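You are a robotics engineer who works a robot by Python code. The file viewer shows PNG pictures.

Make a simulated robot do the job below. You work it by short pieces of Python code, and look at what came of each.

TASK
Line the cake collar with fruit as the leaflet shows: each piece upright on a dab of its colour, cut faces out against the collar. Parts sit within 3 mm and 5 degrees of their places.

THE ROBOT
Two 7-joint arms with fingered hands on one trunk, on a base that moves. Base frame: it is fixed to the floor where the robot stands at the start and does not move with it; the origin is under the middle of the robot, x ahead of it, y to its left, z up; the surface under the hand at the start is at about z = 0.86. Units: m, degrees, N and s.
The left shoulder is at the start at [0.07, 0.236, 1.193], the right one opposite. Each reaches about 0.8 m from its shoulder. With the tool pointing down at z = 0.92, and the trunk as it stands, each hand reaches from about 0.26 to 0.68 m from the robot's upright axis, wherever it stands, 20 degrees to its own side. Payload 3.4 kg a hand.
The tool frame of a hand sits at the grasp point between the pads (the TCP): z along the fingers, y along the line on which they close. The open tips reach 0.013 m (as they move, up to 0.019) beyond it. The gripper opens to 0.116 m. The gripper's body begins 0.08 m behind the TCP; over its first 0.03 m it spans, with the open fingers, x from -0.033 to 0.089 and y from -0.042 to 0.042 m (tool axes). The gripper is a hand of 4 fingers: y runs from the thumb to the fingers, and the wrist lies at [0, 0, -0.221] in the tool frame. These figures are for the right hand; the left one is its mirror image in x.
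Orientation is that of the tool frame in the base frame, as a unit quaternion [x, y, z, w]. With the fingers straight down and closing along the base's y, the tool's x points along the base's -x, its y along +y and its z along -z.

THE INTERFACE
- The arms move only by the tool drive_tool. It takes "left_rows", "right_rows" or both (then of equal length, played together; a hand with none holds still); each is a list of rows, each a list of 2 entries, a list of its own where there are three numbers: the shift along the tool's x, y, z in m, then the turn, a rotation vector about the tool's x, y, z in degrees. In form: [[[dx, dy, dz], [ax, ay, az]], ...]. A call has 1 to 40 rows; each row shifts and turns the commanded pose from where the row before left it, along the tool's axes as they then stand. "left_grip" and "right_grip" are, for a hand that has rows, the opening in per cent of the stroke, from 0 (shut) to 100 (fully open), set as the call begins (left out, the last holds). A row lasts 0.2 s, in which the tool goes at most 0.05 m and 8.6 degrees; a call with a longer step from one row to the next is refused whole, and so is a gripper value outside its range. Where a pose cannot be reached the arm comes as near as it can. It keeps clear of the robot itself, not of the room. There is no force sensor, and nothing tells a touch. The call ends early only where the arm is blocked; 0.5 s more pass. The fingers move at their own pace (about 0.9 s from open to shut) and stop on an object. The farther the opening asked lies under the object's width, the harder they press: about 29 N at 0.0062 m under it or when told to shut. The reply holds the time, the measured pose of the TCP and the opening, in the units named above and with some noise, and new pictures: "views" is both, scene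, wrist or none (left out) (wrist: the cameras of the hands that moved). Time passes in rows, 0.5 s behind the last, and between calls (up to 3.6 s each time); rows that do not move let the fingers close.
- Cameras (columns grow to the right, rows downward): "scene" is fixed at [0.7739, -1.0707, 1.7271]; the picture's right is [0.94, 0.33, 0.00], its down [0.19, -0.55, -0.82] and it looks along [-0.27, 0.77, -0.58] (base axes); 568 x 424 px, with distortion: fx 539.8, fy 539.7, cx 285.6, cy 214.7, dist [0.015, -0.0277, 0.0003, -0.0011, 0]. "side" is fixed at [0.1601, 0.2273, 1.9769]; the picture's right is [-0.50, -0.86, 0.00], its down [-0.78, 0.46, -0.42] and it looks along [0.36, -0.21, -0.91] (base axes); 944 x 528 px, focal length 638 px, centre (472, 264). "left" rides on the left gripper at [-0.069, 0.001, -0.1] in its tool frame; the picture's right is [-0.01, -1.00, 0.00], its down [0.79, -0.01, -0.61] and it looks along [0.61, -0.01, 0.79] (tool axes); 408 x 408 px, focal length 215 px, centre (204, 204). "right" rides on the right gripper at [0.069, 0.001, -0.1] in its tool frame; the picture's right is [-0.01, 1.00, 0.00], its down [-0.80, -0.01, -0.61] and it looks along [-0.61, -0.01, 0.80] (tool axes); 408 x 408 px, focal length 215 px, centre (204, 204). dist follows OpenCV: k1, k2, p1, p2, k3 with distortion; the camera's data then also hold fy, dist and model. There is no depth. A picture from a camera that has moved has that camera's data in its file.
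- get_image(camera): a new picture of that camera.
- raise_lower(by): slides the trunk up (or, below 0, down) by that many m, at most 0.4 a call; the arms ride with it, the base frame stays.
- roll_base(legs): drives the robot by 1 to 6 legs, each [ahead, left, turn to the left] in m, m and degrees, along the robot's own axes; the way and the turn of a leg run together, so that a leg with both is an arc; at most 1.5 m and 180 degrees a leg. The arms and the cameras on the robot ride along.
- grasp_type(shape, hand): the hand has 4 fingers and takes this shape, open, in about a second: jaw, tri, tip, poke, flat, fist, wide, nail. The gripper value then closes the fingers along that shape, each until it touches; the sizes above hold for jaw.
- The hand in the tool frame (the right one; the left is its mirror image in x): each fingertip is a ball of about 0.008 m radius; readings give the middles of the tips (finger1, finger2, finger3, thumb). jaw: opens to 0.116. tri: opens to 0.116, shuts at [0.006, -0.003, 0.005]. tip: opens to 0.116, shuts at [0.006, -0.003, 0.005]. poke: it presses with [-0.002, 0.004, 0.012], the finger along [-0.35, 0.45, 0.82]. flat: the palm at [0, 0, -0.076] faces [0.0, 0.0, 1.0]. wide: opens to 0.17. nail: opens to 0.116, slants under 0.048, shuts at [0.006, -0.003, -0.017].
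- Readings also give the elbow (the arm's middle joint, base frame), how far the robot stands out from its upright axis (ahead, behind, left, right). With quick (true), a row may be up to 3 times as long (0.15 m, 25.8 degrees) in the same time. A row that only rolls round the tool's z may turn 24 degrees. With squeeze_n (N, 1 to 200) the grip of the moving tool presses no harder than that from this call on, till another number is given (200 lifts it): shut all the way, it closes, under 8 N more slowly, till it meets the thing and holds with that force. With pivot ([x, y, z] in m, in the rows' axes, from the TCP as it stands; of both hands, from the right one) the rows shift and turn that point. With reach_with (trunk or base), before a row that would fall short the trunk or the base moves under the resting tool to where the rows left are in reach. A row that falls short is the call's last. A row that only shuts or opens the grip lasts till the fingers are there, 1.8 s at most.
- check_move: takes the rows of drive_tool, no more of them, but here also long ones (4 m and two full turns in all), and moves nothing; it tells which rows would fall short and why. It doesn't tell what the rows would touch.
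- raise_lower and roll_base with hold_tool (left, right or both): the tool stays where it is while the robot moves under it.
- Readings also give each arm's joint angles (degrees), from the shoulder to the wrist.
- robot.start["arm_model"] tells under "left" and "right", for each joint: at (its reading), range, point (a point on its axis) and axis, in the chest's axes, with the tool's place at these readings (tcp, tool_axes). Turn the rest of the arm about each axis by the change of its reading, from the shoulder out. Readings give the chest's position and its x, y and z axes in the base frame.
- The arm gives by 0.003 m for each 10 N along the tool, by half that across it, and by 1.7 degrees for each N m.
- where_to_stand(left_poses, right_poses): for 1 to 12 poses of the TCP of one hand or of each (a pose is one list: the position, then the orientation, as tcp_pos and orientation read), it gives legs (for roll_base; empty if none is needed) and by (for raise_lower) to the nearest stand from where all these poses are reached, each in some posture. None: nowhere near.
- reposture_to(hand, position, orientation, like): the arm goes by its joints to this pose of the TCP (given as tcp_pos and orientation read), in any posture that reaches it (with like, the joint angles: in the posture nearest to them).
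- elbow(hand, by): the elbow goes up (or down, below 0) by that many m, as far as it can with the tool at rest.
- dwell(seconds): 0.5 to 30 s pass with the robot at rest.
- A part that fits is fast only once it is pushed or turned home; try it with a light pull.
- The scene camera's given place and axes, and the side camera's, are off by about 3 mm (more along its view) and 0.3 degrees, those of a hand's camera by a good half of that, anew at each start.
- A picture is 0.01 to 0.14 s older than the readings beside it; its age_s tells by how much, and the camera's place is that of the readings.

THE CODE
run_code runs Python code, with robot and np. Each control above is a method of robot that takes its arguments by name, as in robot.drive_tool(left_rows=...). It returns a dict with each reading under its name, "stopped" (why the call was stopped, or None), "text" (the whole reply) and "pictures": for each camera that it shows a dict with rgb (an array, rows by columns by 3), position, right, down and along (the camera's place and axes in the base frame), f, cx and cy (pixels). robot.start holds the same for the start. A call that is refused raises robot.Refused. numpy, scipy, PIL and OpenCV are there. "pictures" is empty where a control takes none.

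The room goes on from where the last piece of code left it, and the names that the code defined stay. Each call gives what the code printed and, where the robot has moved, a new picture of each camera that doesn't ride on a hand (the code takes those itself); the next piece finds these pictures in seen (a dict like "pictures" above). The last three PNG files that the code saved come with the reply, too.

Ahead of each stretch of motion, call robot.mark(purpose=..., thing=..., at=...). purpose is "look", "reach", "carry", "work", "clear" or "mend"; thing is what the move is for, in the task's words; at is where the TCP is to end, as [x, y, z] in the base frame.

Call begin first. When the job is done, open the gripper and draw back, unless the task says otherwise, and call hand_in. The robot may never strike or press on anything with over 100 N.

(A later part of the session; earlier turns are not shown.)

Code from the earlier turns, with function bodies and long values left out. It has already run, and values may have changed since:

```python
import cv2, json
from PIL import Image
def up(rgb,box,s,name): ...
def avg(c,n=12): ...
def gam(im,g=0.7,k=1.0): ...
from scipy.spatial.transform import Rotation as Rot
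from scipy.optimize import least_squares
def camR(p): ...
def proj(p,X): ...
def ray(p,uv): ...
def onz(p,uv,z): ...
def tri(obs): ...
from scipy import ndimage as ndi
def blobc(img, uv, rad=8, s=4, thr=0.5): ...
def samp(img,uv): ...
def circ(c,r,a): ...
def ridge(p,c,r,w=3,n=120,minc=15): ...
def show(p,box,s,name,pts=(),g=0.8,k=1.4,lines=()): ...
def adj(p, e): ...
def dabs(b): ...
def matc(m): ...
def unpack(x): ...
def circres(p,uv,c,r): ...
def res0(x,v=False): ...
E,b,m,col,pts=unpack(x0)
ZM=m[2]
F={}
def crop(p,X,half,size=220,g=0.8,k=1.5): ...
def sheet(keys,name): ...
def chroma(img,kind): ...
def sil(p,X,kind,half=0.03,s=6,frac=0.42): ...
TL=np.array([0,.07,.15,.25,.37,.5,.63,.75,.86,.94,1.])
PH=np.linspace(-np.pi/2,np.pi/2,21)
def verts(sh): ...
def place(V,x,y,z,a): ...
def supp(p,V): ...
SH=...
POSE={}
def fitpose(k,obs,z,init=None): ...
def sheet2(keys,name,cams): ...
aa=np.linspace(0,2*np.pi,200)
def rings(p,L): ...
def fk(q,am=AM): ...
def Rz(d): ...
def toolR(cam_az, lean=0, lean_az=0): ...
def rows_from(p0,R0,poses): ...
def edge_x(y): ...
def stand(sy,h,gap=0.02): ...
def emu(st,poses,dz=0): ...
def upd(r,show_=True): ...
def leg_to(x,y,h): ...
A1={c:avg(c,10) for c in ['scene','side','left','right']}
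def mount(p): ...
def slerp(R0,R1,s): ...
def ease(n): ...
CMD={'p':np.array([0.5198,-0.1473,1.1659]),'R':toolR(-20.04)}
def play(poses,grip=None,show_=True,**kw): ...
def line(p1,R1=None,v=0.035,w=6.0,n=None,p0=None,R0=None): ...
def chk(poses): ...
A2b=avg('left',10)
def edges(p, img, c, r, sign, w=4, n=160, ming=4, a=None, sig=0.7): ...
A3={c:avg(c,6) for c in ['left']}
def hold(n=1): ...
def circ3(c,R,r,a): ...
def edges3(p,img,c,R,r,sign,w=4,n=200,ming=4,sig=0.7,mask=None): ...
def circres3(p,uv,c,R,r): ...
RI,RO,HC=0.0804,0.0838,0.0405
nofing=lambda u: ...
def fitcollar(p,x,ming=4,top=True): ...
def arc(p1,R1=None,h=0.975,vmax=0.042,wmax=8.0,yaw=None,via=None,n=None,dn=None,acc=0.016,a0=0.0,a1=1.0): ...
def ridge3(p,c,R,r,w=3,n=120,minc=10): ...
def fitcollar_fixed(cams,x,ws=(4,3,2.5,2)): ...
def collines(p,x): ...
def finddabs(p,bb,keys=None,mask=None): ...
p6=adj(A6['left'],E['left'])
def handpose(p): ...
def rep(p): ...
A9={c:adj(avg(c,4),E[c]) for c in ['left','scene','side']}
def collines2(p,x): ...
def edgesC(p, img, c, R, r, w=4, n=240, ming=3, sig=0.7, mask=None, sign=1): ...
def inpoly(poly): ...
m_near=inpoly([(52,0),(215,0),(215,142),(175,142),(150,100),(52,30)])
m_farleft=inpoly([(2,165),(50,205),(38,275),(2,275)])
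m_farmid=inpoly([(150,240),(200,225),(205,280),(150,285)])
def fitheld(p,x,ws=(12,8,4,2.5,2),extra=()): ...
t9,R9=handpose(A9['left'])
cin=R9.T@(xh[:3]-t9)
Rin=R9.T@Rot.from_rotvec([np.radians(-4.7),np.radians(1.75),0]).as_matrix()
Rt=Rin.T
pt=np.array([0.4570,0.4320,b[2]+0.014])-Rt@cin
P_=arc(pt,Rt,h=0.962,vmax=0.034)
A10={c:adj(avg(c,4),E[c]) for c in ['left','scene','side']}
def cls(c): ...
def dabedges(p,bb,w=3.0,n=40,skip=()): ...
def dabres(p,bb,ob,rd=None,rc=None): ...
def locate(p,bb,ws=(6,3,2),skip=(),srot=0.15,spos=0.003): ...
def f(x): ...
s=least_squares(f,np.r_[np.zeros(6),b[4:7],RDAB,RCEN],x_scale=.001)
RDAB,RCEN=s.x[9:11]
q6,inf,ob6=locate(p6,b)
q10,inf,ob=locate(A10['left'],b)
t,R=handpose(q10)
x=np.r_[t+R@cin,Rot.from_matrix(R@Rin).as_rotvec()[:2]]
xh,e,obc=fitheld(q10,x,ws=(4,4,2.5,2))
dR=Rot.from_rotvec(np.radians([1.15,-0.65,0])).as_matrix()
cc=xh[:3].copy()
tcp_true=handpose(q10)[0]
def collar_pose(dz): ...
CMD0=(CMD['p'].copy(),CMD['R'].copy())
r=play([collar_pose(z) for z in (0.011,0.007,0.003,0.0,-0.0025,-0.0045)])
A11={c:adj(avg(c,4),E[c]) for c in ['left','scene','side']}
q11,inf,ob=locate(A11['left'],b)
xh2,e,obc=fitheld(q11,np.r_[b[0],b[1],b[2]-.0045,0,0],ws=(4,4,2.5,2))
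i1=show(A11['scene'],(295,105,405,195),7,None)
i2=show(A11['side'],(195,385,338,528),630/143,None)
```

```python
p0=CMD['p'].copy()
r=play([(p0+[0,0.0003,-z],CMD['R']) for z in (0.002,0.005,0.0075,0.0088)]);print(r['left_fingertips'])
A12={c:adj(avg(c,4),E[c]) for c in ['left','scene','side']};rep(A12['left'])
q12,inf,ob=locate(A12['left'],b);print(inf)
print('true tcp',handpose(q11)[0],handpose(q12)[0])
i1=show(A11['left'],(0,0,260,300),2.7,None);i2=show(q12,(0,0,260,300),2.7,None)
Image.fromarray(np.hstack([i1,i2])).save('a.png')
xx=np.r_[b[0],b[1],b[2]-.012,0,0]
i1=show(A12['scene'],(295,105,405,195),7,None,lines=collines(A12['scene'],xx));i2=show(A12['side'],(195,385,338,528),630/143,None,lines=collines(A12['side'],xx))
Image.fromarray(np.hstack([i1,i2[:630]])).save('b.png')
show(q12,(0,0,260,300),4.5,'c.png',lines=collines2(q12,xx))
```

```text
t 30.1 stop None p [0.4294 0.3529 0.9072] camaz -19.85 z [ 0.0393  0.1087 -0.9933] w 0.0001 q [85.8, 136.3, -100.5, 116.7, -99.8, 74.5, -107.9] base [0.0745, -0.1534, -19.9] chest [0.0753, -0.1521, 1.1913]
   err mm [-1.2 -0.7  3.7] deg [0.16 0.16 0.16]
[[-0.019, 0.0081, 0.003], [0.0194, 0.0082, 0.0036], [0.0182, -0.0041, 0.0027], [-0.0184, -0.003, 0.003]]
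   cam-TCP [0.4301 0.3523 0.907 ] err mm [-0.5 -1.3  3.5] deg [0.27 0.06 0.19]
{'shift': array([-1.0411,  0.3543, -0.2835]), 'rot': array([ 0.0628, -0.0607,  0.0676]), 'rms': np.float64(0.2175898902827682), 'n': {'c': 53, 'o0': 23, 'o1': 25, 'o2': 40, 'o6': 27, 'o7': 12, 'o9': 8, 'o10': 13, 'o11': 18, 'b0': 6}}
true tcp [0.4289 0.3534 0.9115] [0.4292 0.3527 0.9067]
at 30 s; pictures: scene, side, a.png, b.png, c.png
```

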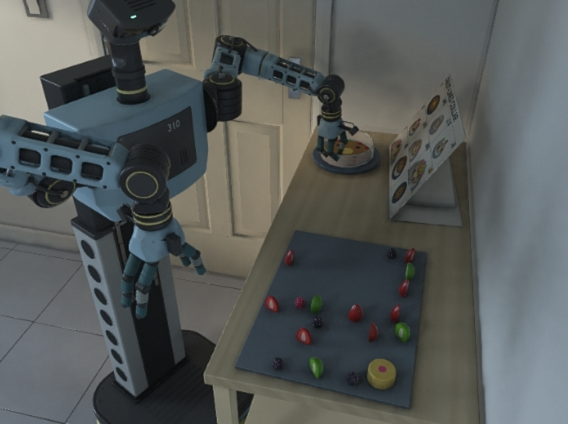

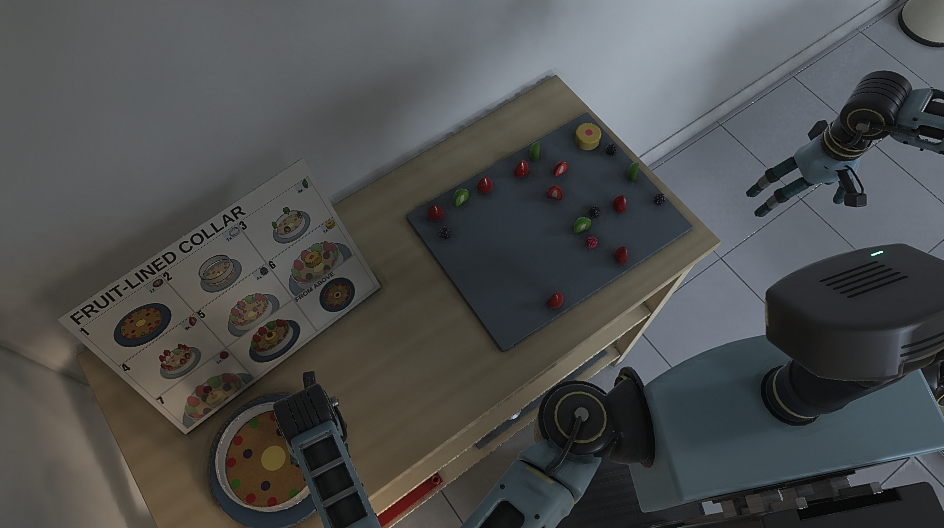

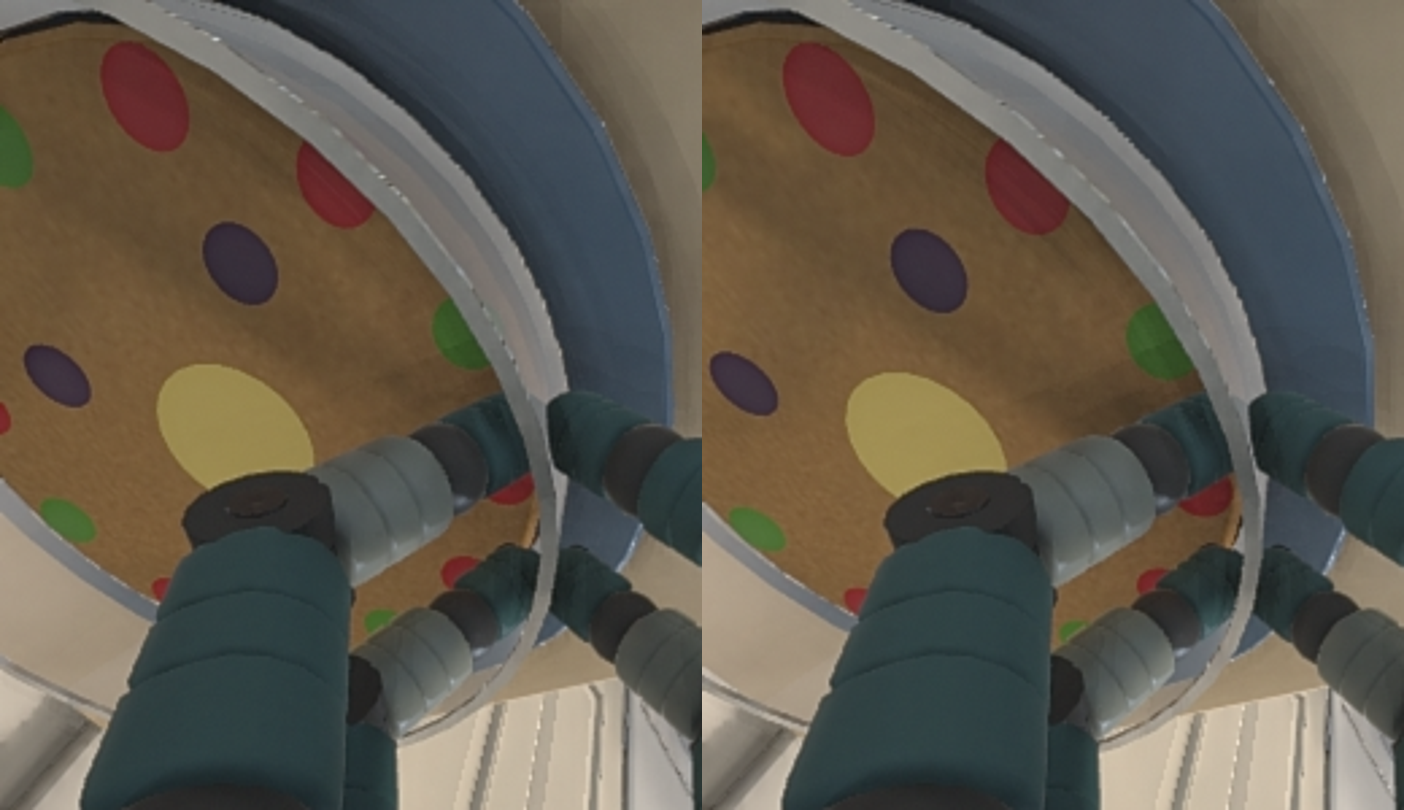

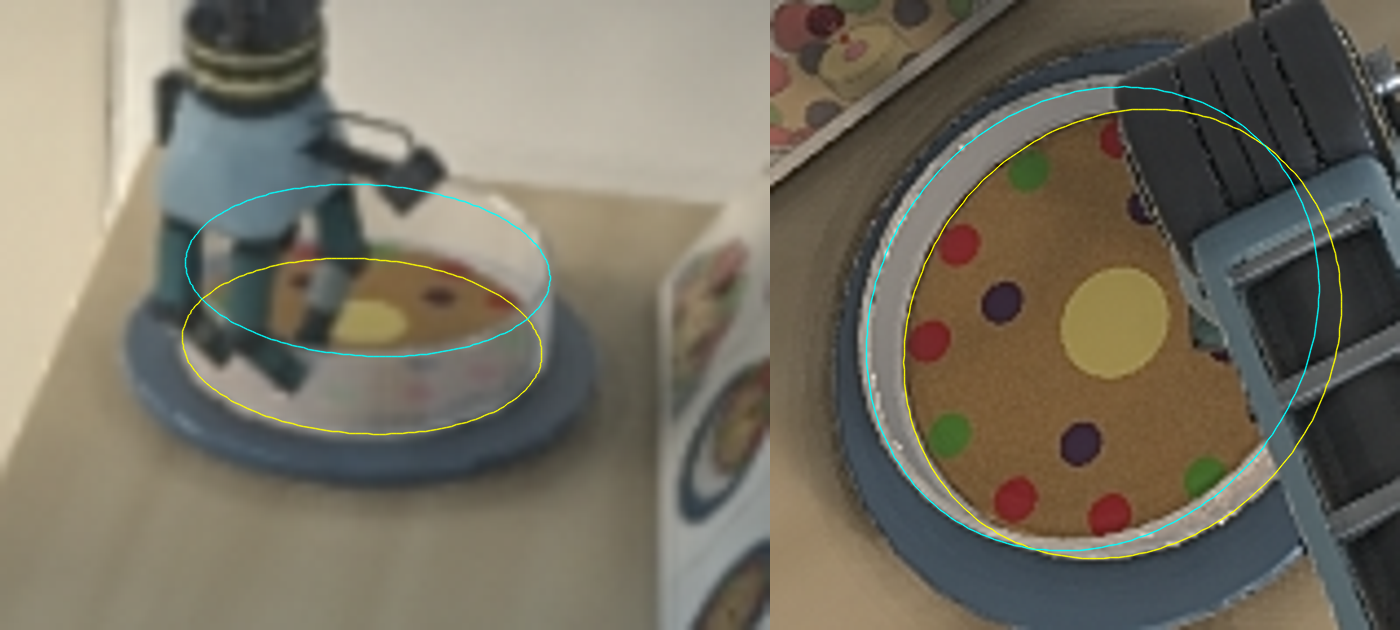

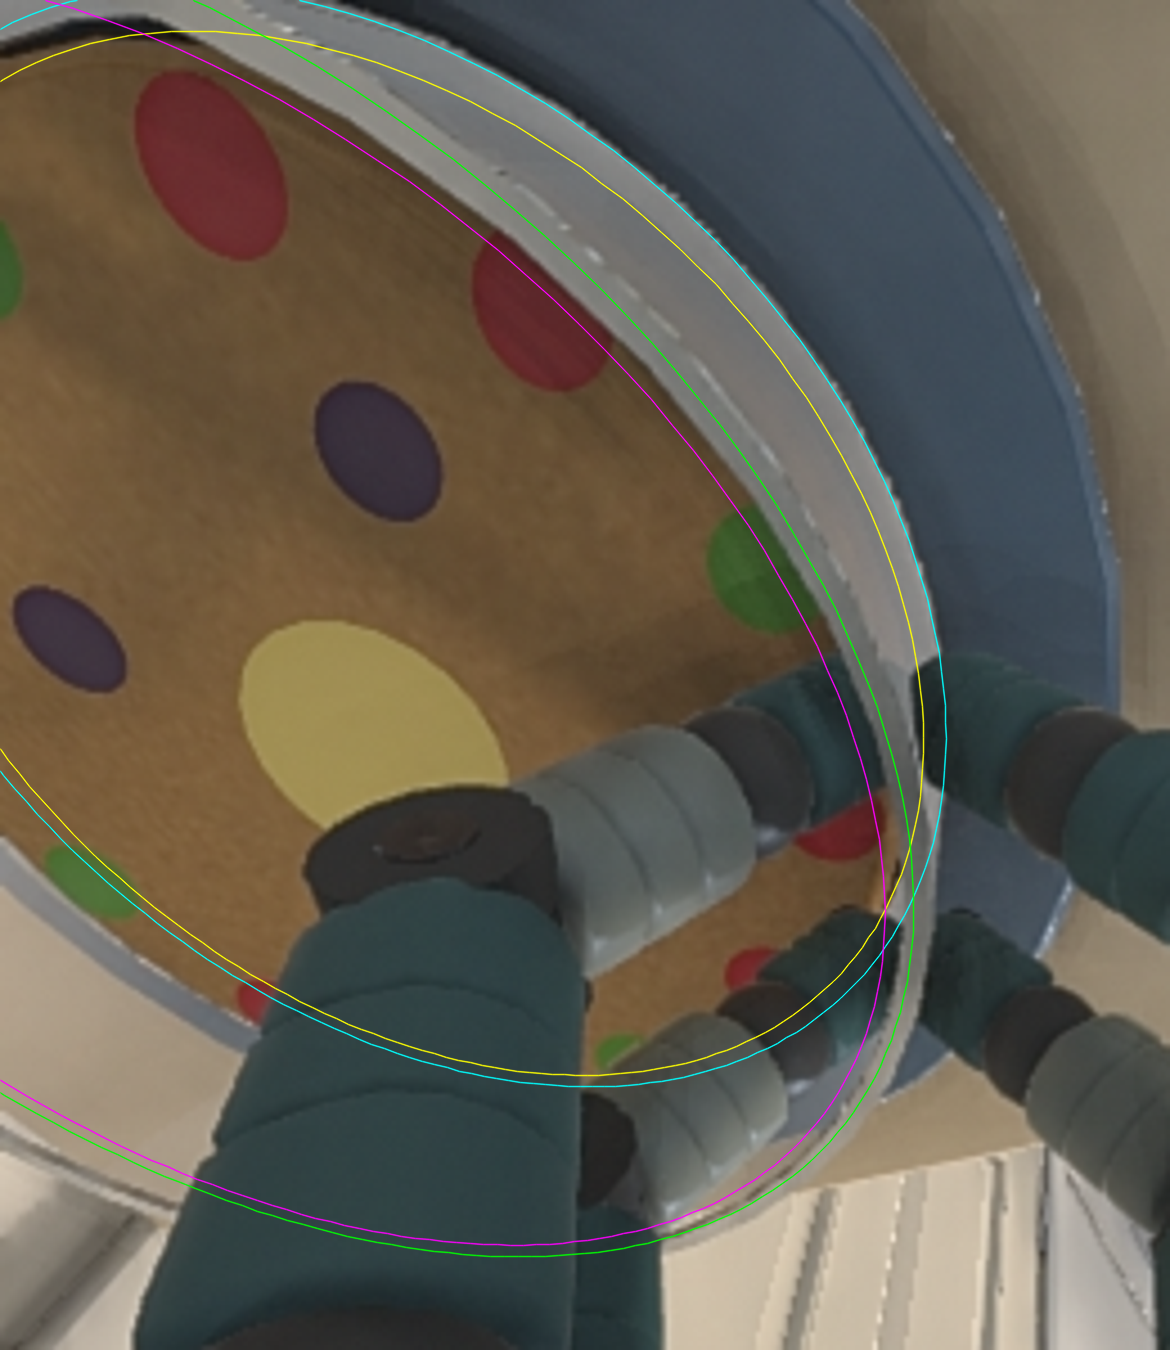

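```python
robot.mark(purpose='work',thing='cake collar',at=list(map(float,CMD['p']+[0,0,0.003])))
p0,R0=CMD['p'].copy(),CMD['R']
ax=np.array([np.cos(np.radians(-20)),np.sin(np.radians(-20)),0])
r=play([(p0+np.array([0.0002,0.0006,0.003])*s,Rot.from_rotvec(-ax*np.radians(3.2)*s).as_matrix()@R0) for s in (.4,.8,1)])
A13={c:adj(avg(c,3),E[c]) for c in ['left','scene','side']};rep(A13['left'])
q13,inf,ob=locate(A13['left'],b);print(inf,handpose(q13)[0])
xx=np.r_[b[0],b[1],b[2]-.010,0,0]
show(q13,(0,0,260,300),4.5,'a.png',lines=collines2(q13,xx))
i1=show(A13['scene'],(295,105,405,195),7,None,lines=collines(A13['scene'],xx));i2=show(A13['side'],(195,385,338,528),630/143,None,lines=collines(A13['side'],xx))
Image.fromarray(np.hstack([i1,i2[:630]])).save('b.png')
```

```text
t 31.3 stop None p [0.4298 0.3549 0.9082] camaz -20.05 z [ 0.0203  0.0573 -0.9981] w 0.0001 q [87.6, 135.6, -100.8, 113.7, -96.8, 76.7, -111.1] base [0.0745, -0.1534, -19.9] chest [0.0762, -0.1512, 1.193]
   err mm [-1.   0.7  1.7] deg [ 0.22  0.18 -0.06]
   cam-TCP [0.4308 0.3556 0.9064] err mm [ 0.   1.4 -0.1] deg [0.37 0.16 0.02]
{'shift': array([-1.91  , -1.8168,  0.5812]), 'rot': array([ 0.1184, -0.0408,  0.0778]), 'rms': np.float64(0.27061744639430585), 'n': {'c': 53, 'o0': 25, 'o1': 25, 'o2': 40, 'o6': 23, 'o7': 13, 'o10': 12, 'o11': 18, 'b0': 10}} [0.4291 0.3538 0.9069]
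at 31 s; pictures: scene, side, a.png, b.png
```

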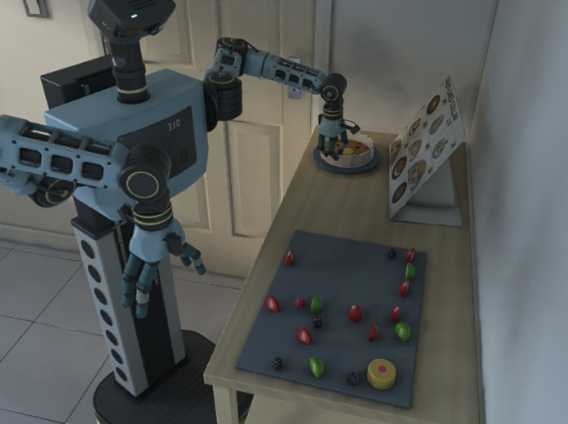

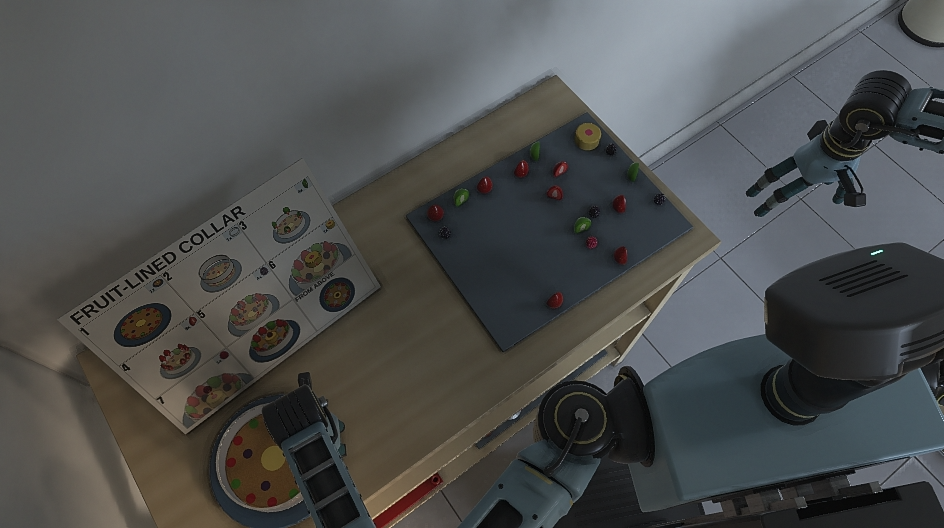

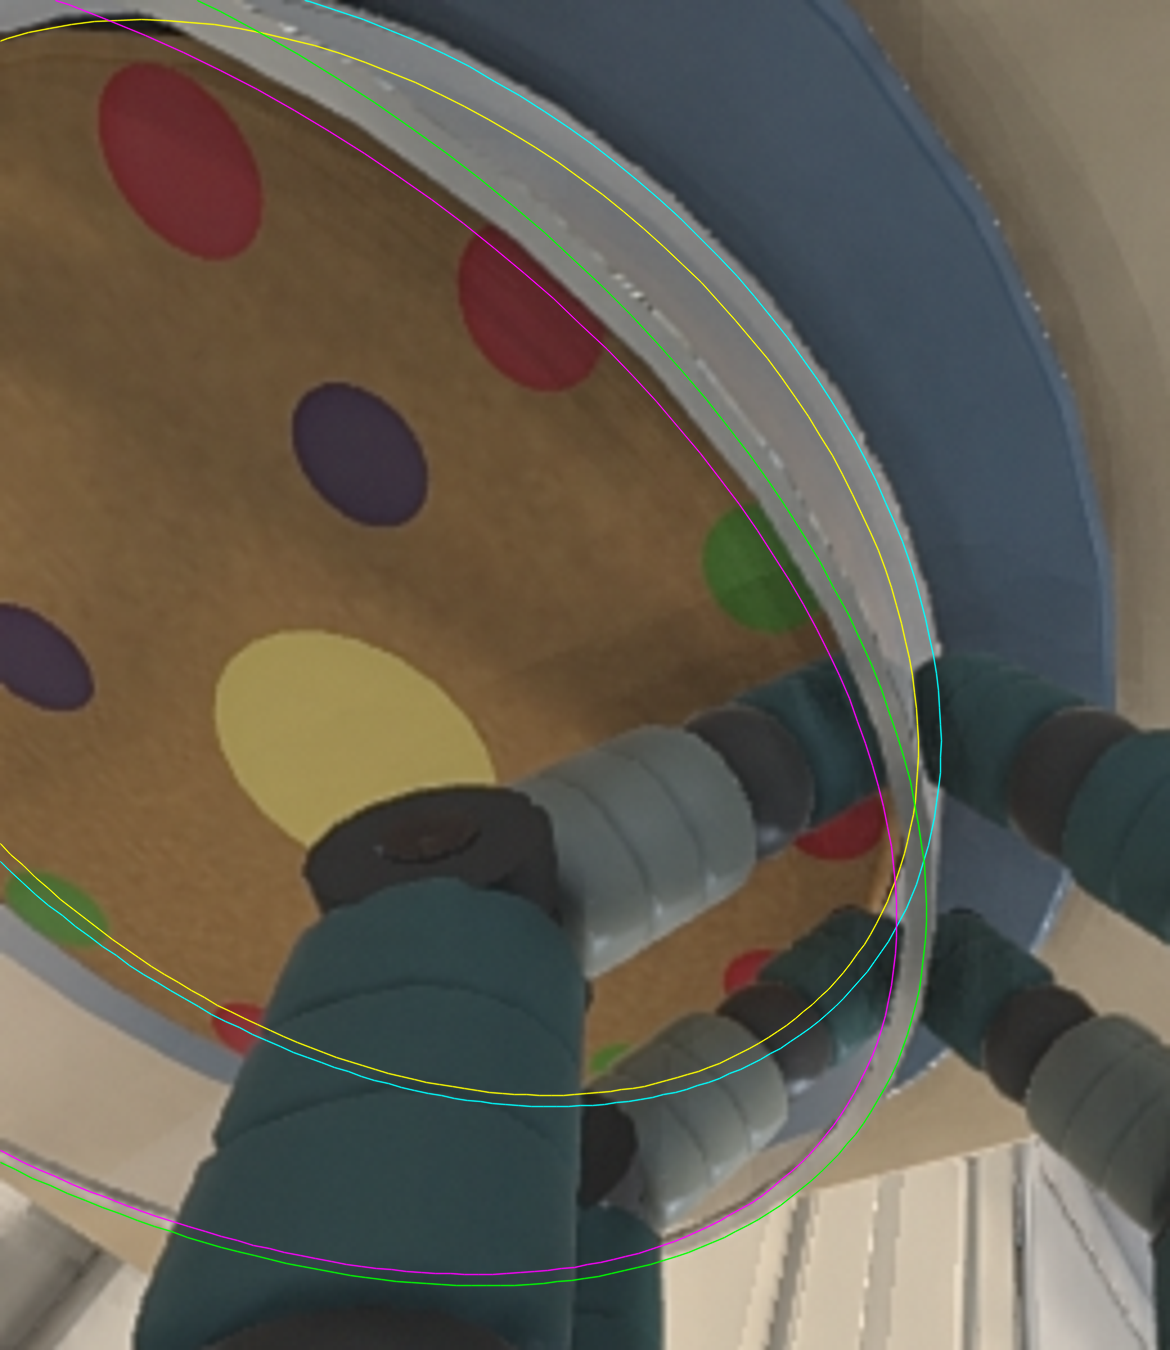

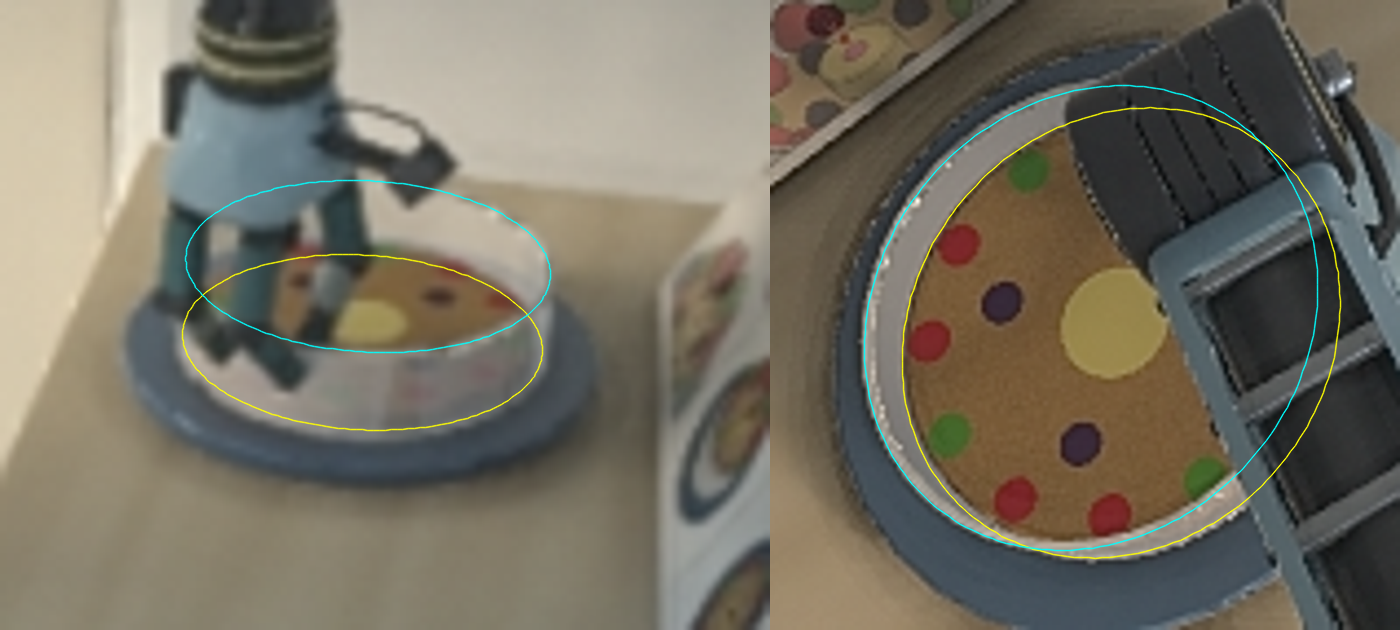

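```python
def fitseat(p,x,ws=(6,4,2.5,2),spec=None,ri=None):
    x=np.array(x,float)
    for w in ws:
        ob=[(h,r,edgesC(p,p['f32'],x+[0,0,h],np.eye(3),r,w,mask=mk,sign=sg)) for h,r,sg,mk in spec]
        s=least_squares(lambda x:np.concatenate([circres3(p,uv,x+[0,0,h],np.eye(3),r) for h,r,uv in ob if len(uv)]),x,loss='soft_l1',f_scale=.3,x_scale=.001);x=s.x
    return x,np.sqrt(np.mean(s.fun**2)),ob
xs,e,ob=fitseat(q13,xx[:3],spec=[(0,RO,-1,m_near),(HC,RI,1,m_near),(HC,RO,-1,m_farleft),(HC,RO,1,m_farmid)][:3]);print((xs-b[:3])*1000,e,[len(o[2]) for o in ob])
show(q13,(0,0,260,300),4.5,'a.png',lines=collines2(q13,np.r_[xs,0,0]),pts=[o[2] for o in ob if len(o[2])])
qs,inf,_=locate(A13['side'],b,ws=(2,1.5),srot=0.01);print(inf)
xs2,e,ob=fitseat(qs,xx[:3],ws=(2,2),spec=[(HC,RO,-1,inpoly([(200,390),(258,390),(258,470),(290,500),(290,528),(200,528)]))]);print((xs2-b[:3])*1000,e,[len(o[2]) for o in ob])
```

```text
[  0.2664  -0.4661 -13.2271] 0.24902010053347864 [43, 30, 12]
{'shift': array([ 0.6732,  0.4928, -2.4552]), 'rot': array([-0.0001, -0.    , -0.0002]), 'rms': np.float64(0.19243039894987546), 'n': {'c': 46, 'o3': 29, 'o4': 30, 'o5': 31, 'o6': 32, 'o7': 34, 'o8': 27, 'o9': 20}}
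[  0.5831  -1.5021 -10.6689] 0.36077122279945506 [117]
at 31 s; pictures: a.png
```

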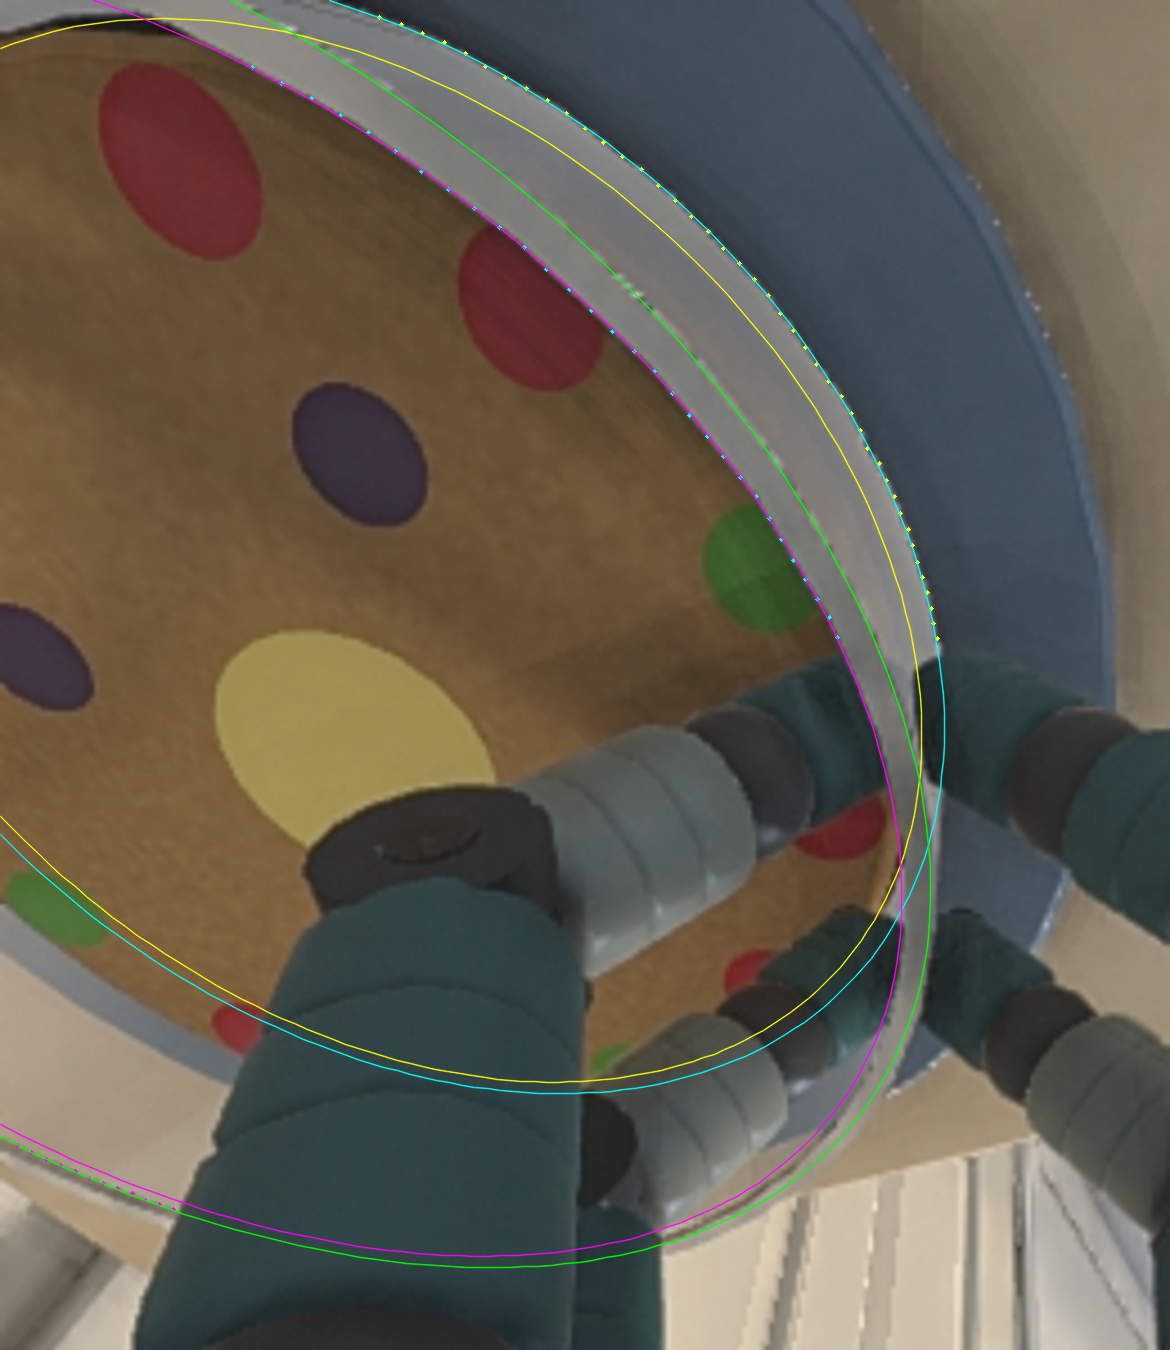

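```python
r=play([(CMD['p']+[-0.0006,0.0008,0.0002],CMD['R'])],show_=False)
robot.mark(purpose='clear',thing='cake collar',at=[0.447,0.345,0.99])
p0=CMD['p'].copy()
r=play(hold(2)+[(p0+[0,0,z],CMD['R']) for z in (0.006,0.02)]+line([0.447,0.345,0.99],toolR(-10),p0=p0+[0,0,0.02],n=3),grip=22)
r=upd(robot.grasp_type(shape='tip',hand='left'));print(r['left_fingertips'])
A14={c:adj(avg(c,6),E[c]) for c in ['left','scene','side']};rep(A14['left'])
show(A14['left'],(0,0,408,408),3,'a.png')
show(A14['scene'],(280,70,410,190),8,'b.png')
```

```text
t 35.2 stop None p [0.447  0.3455 0.9892] camaz -10.10 z [ 0.0023  0.0038 -1.    ] w 0.0246 q [88.1, 132.6, -86.4, 111.2, -88.2, 91.5, -101.4] base [0.0745, -0.1534, -19.9] chest [0.0771, -0.1525, 1.1957]
   err mm [ 0.   0.5 -0.8] deg [ 0.22 -0.13 -0.1 ]
t 36.1 stop None p [0.4469 0.3456 0.989 ] camaz -10.10 z [ 0.0023  0.0038 -1.    ] w 0.1147 q [88.1, 132.6, -86.5, 111.2, -88.2, 91.4, -101.4] base [0.0745, -0.1534, -19.9] chest [0.0771, -0.1526, 1.1957]
[[-0.0196, 0.063, 0.0058], [0.0197, 0.0639, 0.005], [0.0191, -0.064, 0.0054], [-0.0189, -0.0643, 0.005]]
   cam-TCP [0.4479 0.3452 0.989 ] err mm [ 0.9  0.2 -1. ] deg [ 0.28 -0.    0.11]
at 36 s; pictures: scene, side, a.png, b.png
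```

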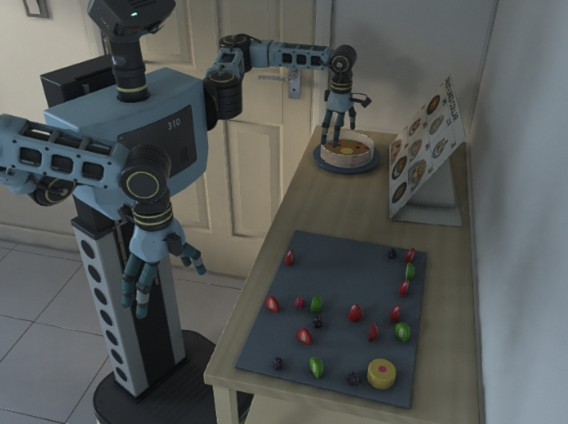

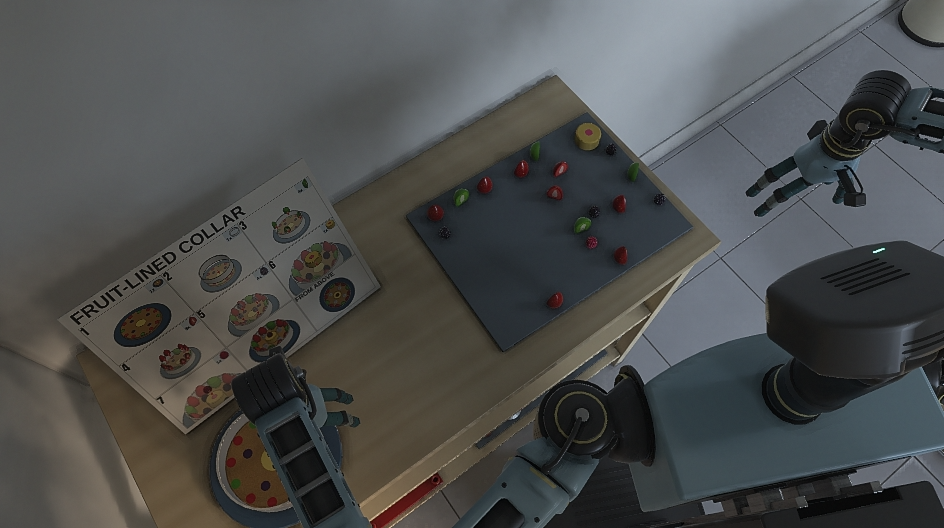

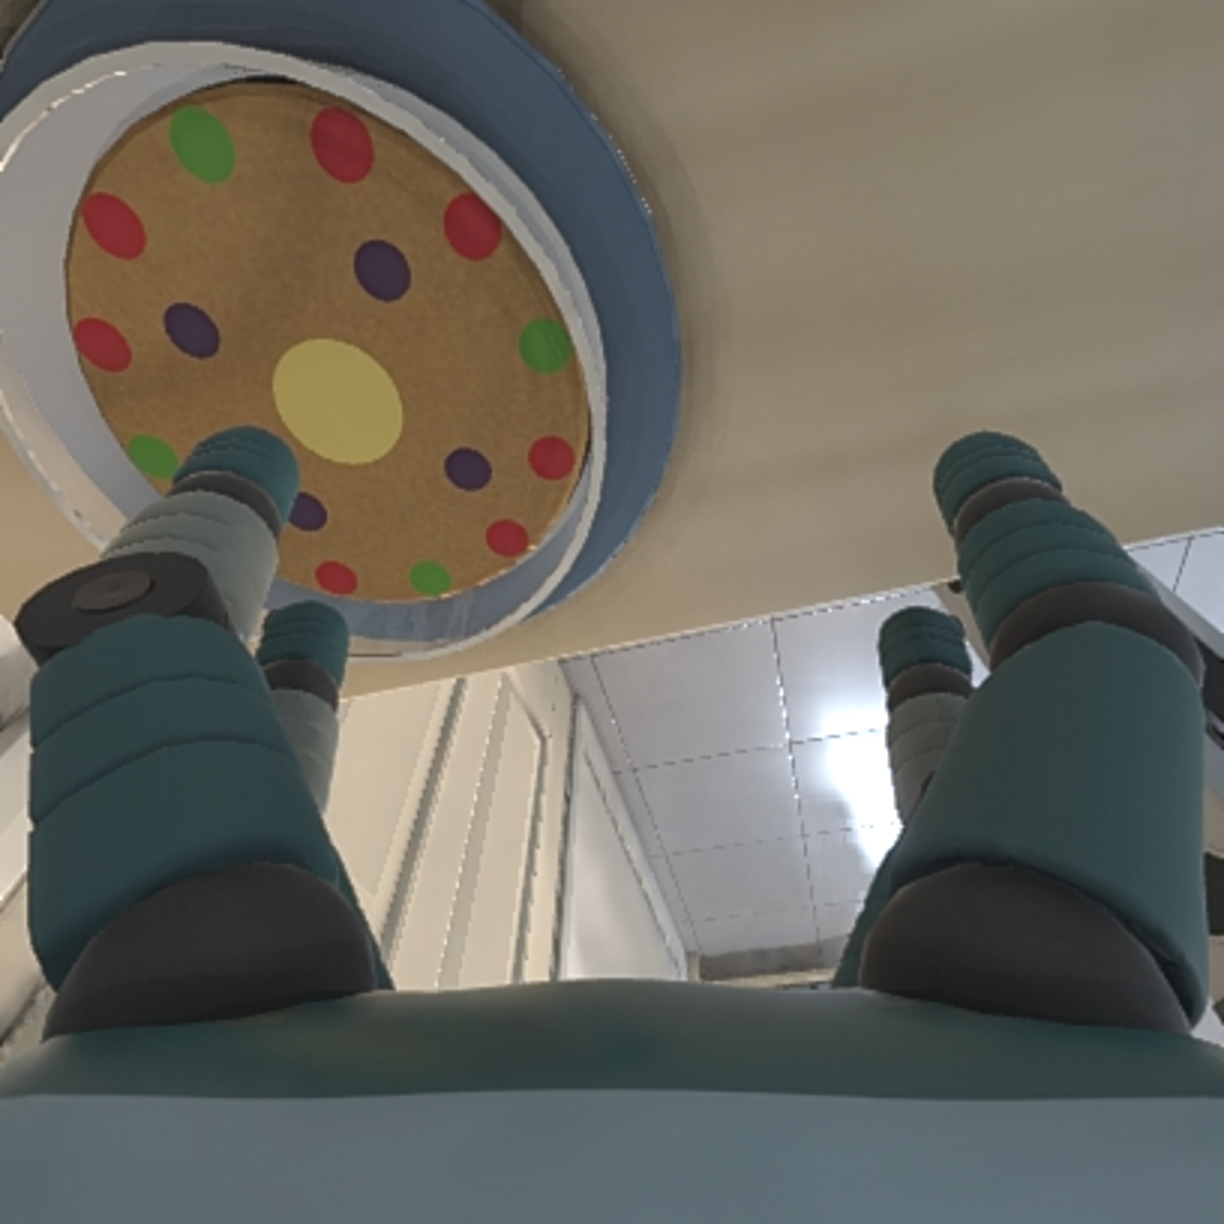

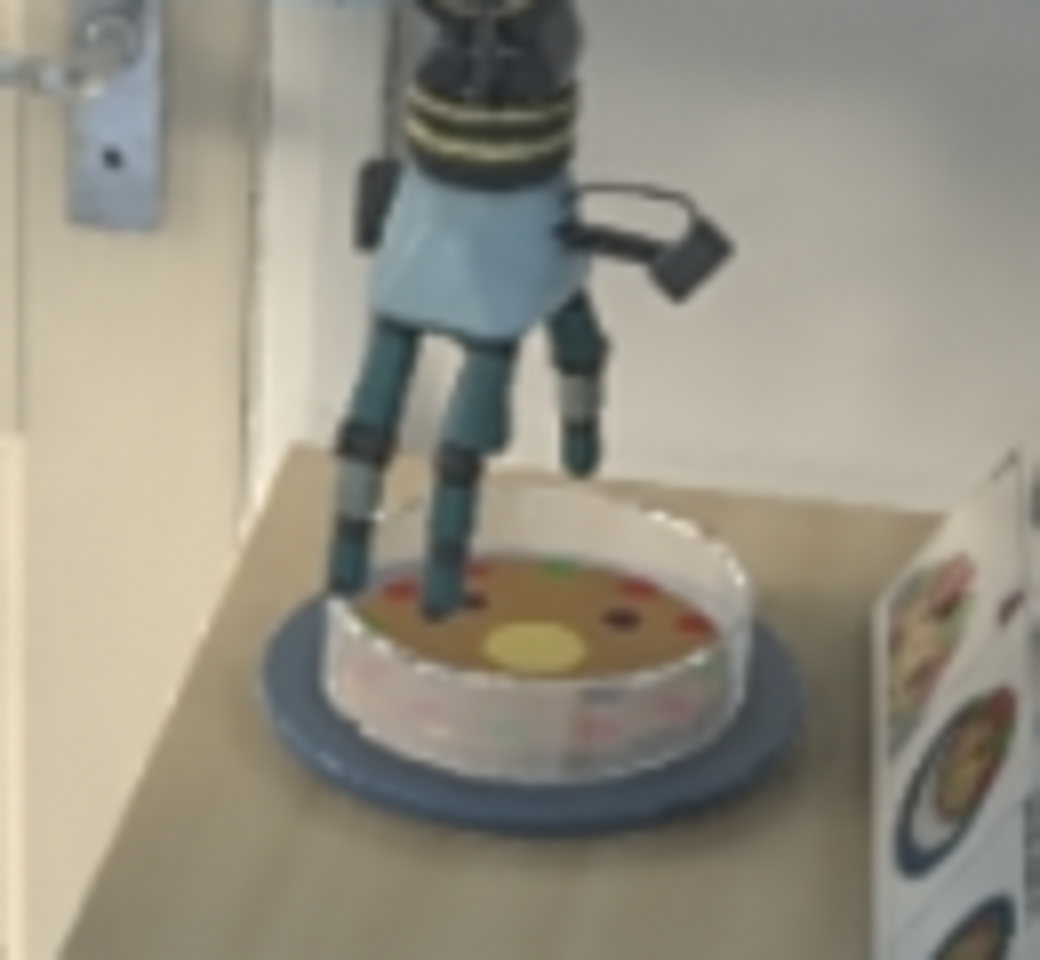

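```python
def cls(c):
    c=np.maximum(c,1);R,G,B=c[...,0],c[...,1],c[...,2];g=G/R;bb=B/R;o=np.zeros(R.shape,int)
    o[(g>.62)&(g<.85)&(bb>.30)&(bb<.66)&(bb<g-.14)]=1
    o[(g<.5)&(bb<.6)]=2
    o[(g>1.3)&(bb<1.0)]=3
    o[(bb>.88)&(g<.9)&(g>.55)&(bb>g+.12)]=4
    o[(g>.85)&(g<.98)&(bb<.66)]=5
    return o
q14,inf,ob=locate(A14['left'],b);print(inf,handpose(q14)[0]-CMD['p'])
mA=inpoly([(3,0),(215,0),(215,200),(190,200),(170,100),(100,30),(3,60)])
mB=inpoly([(100,20),(215,60),(215,190),(170,170),(100,40)])
mC=inpoly([(3,10),(90,10),(90,30),(3,70)])
mD=inpoly([(120,195),(190,180),(190,225),(120,225)])
y=np.r_[b[0],b[1],b[2]+.030,RO,RI]
for w in (4,2.5,2):
    e1=edgesC(q14,q14['f32'],y[:3],np.eye(3),y[3],w,mask=mA,sign=-1)
    e2=edgesC(q14,q14['f32'],y[:3],np.eye(3),y[4],w,mask=mB,sign=1)
    s=least_squares(lambda y:np.r_[circres3(q14,e1,y[:3],np.eye(3),y[3]),circres3(q14,e2,y[:3],np.eye(3),y[4]),(y[3]+y[4]-.164)*2e4],y,loss='soft_l1',f_scale=.3,x_scale=.001);y=s.x
print((y[:3]-b[:3])*1000,y[3:]*1000,np.sqrt(np.mean(s.fun**2)))
show(q14,(0,0,240,240),5,'a.png',pts=[e1,e2],lines=[proj(q14,circ(y[:3],r,aa)) for r in y[3:]])
# close views of strawberry S6 gathered so far
for i,(nm,p) in enumerate([('A2',adj(A2b,E['left'])),('A3',adj(A3['left'],E['left'])),('A9',A9['left']),('A1',adj(A1['left'],E['left']))]):
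    pass
ims=[]
for p,k in [(adj(A2b,E['left']),'S6'),(adj(A3['left'],E['left']),'S6'),(A9['left'],'S6'),(adj(A1['left'],E['left']),'S6'),(adj(A1['left'],E['left']),'K3'),(adj(A1['right'],E['right']),'S7')]:
    im,tf=crop(p,F[k],0.032,400)
    uv=tf(proj(p,place(verts(SH[k[0]]),*POSE[k][:2],ZM,POSE[k][2])));U=uv.reshape(len(TL),len(PH),2);cv2.polylines(im,[np.int32(np.r_[U[:,0],U[::-1,-1]])],True,(0,255,255),1);ims.append(im)
Image.fromarray(np.vstack([np.hstack(ims[:3]),np.hstack(ims[3:])])).save('b.png')
```

```text
{'shift': array([-2.0753, -0.635 , -0.13  ]), 'rot': array([ 0.2324, -0.1771,  0.0297]), 'rms': np.float64(0.19461858068341567), 'n': {'c': 80, 'o0': 32, 'o1': 30, 'o2': 40, 'o3': 40, 'o4': 34, 'o5': 33, 'o6': 20, 'o8': 29, 'o9': 31, 'o10': 34, 'o11': 40, 'b0': 40, 'b1': 40, 'b2': 25, 'b3': 40}} [-0.0007 -0.0001 -0.0014]
[ 0.2902 -0.9749 29.2285] [83.7507 80.2493] 0.3673436201847746
at 36 s; pictures: a.png, b.png
```

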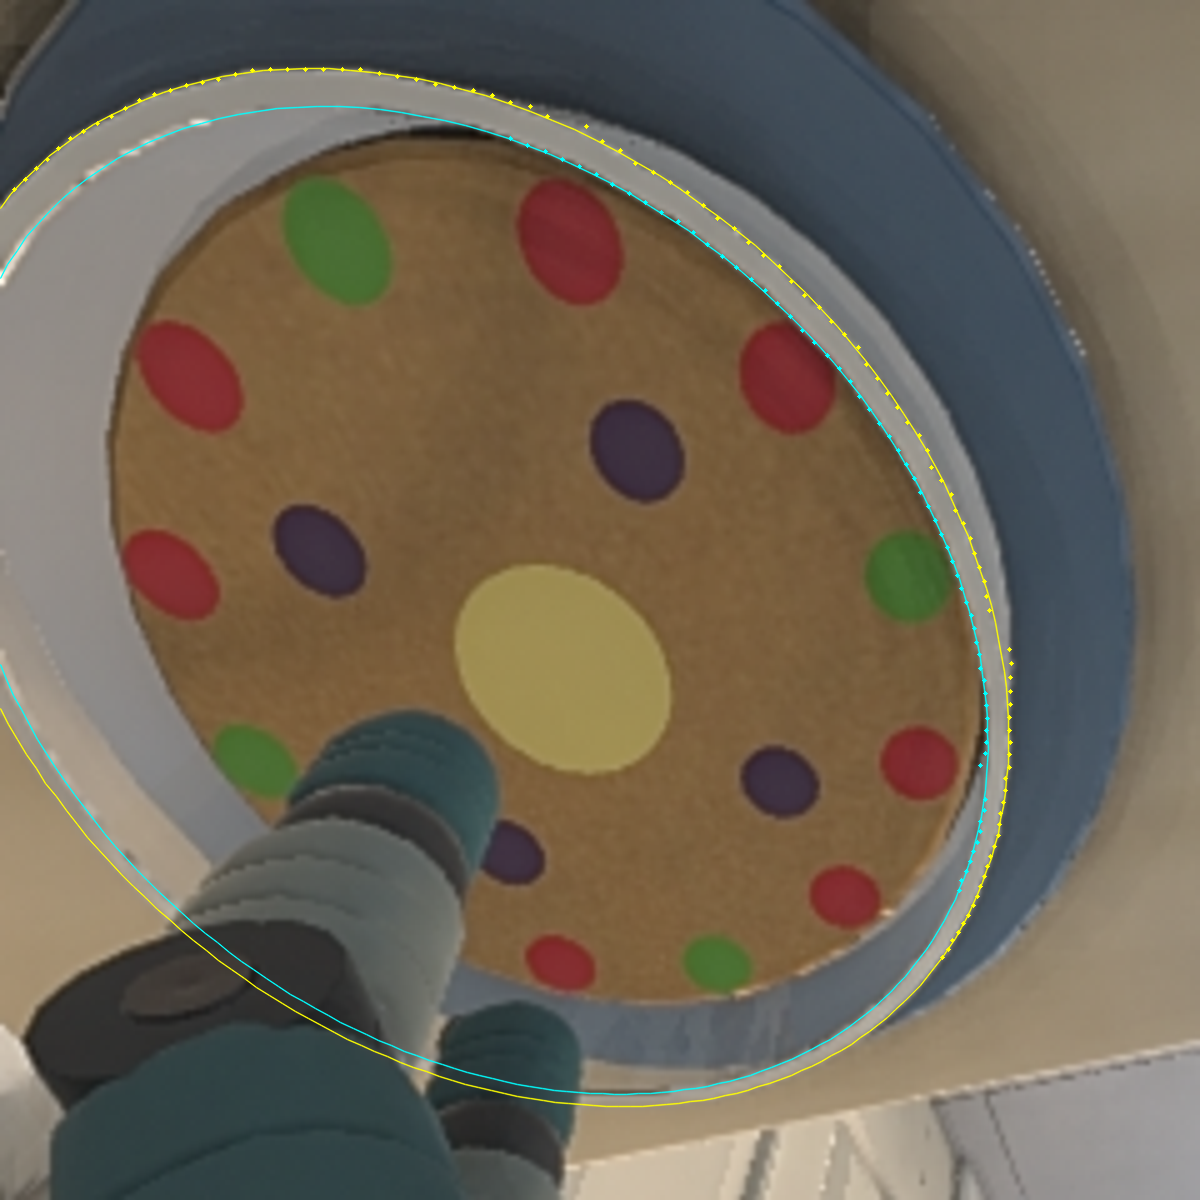

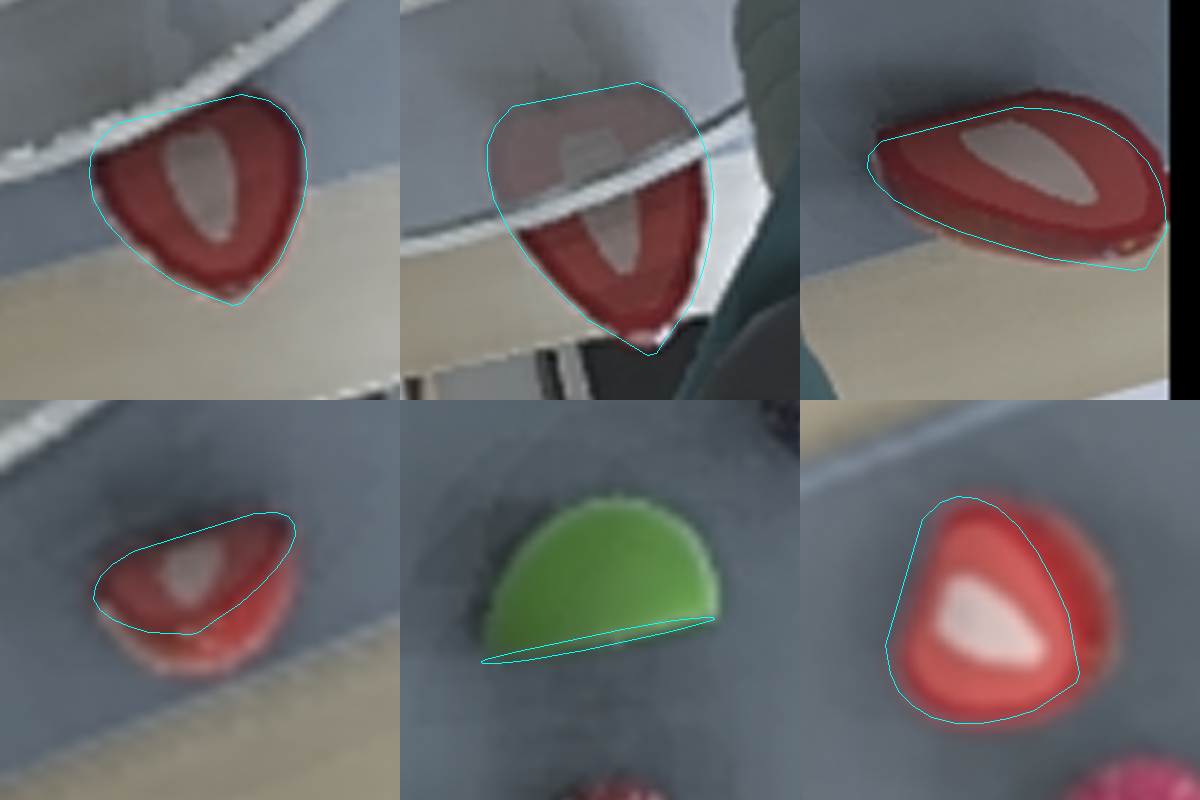

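```python
COLC=np.array([b[0]+.0003,b[1]-.001]);ZRIM=b[2]+.0292
def nvec(a): return np.array([np.cos(a),np.sin(a),0.])
k='K3';x,y_,a=POSE[k]
Rg=toolR(np.degrees(a)-180)
ball=np.array([x,y_,ZM+0.068])-0.008*nvec(a)
ph=ball-Rg@[-0.008,-0.002,0.005]
robot.mark(purpose='reach',thing='kiwi half',at=list(map(float,ph-[0,0,0.04])))
P_=arc(ph,Rg,h=0.99,via=[(0.55,0.05,0.99)]);print(len(P_),chk(P_))
r=play(P_,grip=40);print(r['left_fingertips'])
A15={c:adj(avg(c,6),E[c]) for c in ['left','scene','side']};rep(A15['left'])
show(A15['left'],(0,0,408,408),3,'a.png')
show(A15['scene'],(250,220,380,340),8,'b.png')
```

```text
19 every row is in reach
t 41.1 stop None p [ 0.5531 -0.2546  0.9424] camaz -9.98 z [ 0.0022  0.0018 -1.    ] w 0.0458 q [83.4, 26.1, -86.8, 91.1, -96.1, 90.4, -15.1] base [0.0745, -0.1534, -19.9] chest [0.0781, -0.1554, 1.1952]
   err mm [-1.4 -0.4  0.5] deg [ 0.1  -0.12 -0.36]
[[-0.0195, 0.0308, 0.0051], [0.0187, 0.0308, 0.0052], [0.0189, -0.0306, 0.0044], [-0.0192, -0.0308, 0.0052]]
   cam-TCP [ 0.5547 -0.2551  0.9416] err mm [ 0.2 -0.9 -0.3] deg [ 0.18 -0.02 -0.27]
at 41 s; pictures: scene, side, a.png, b.png
```

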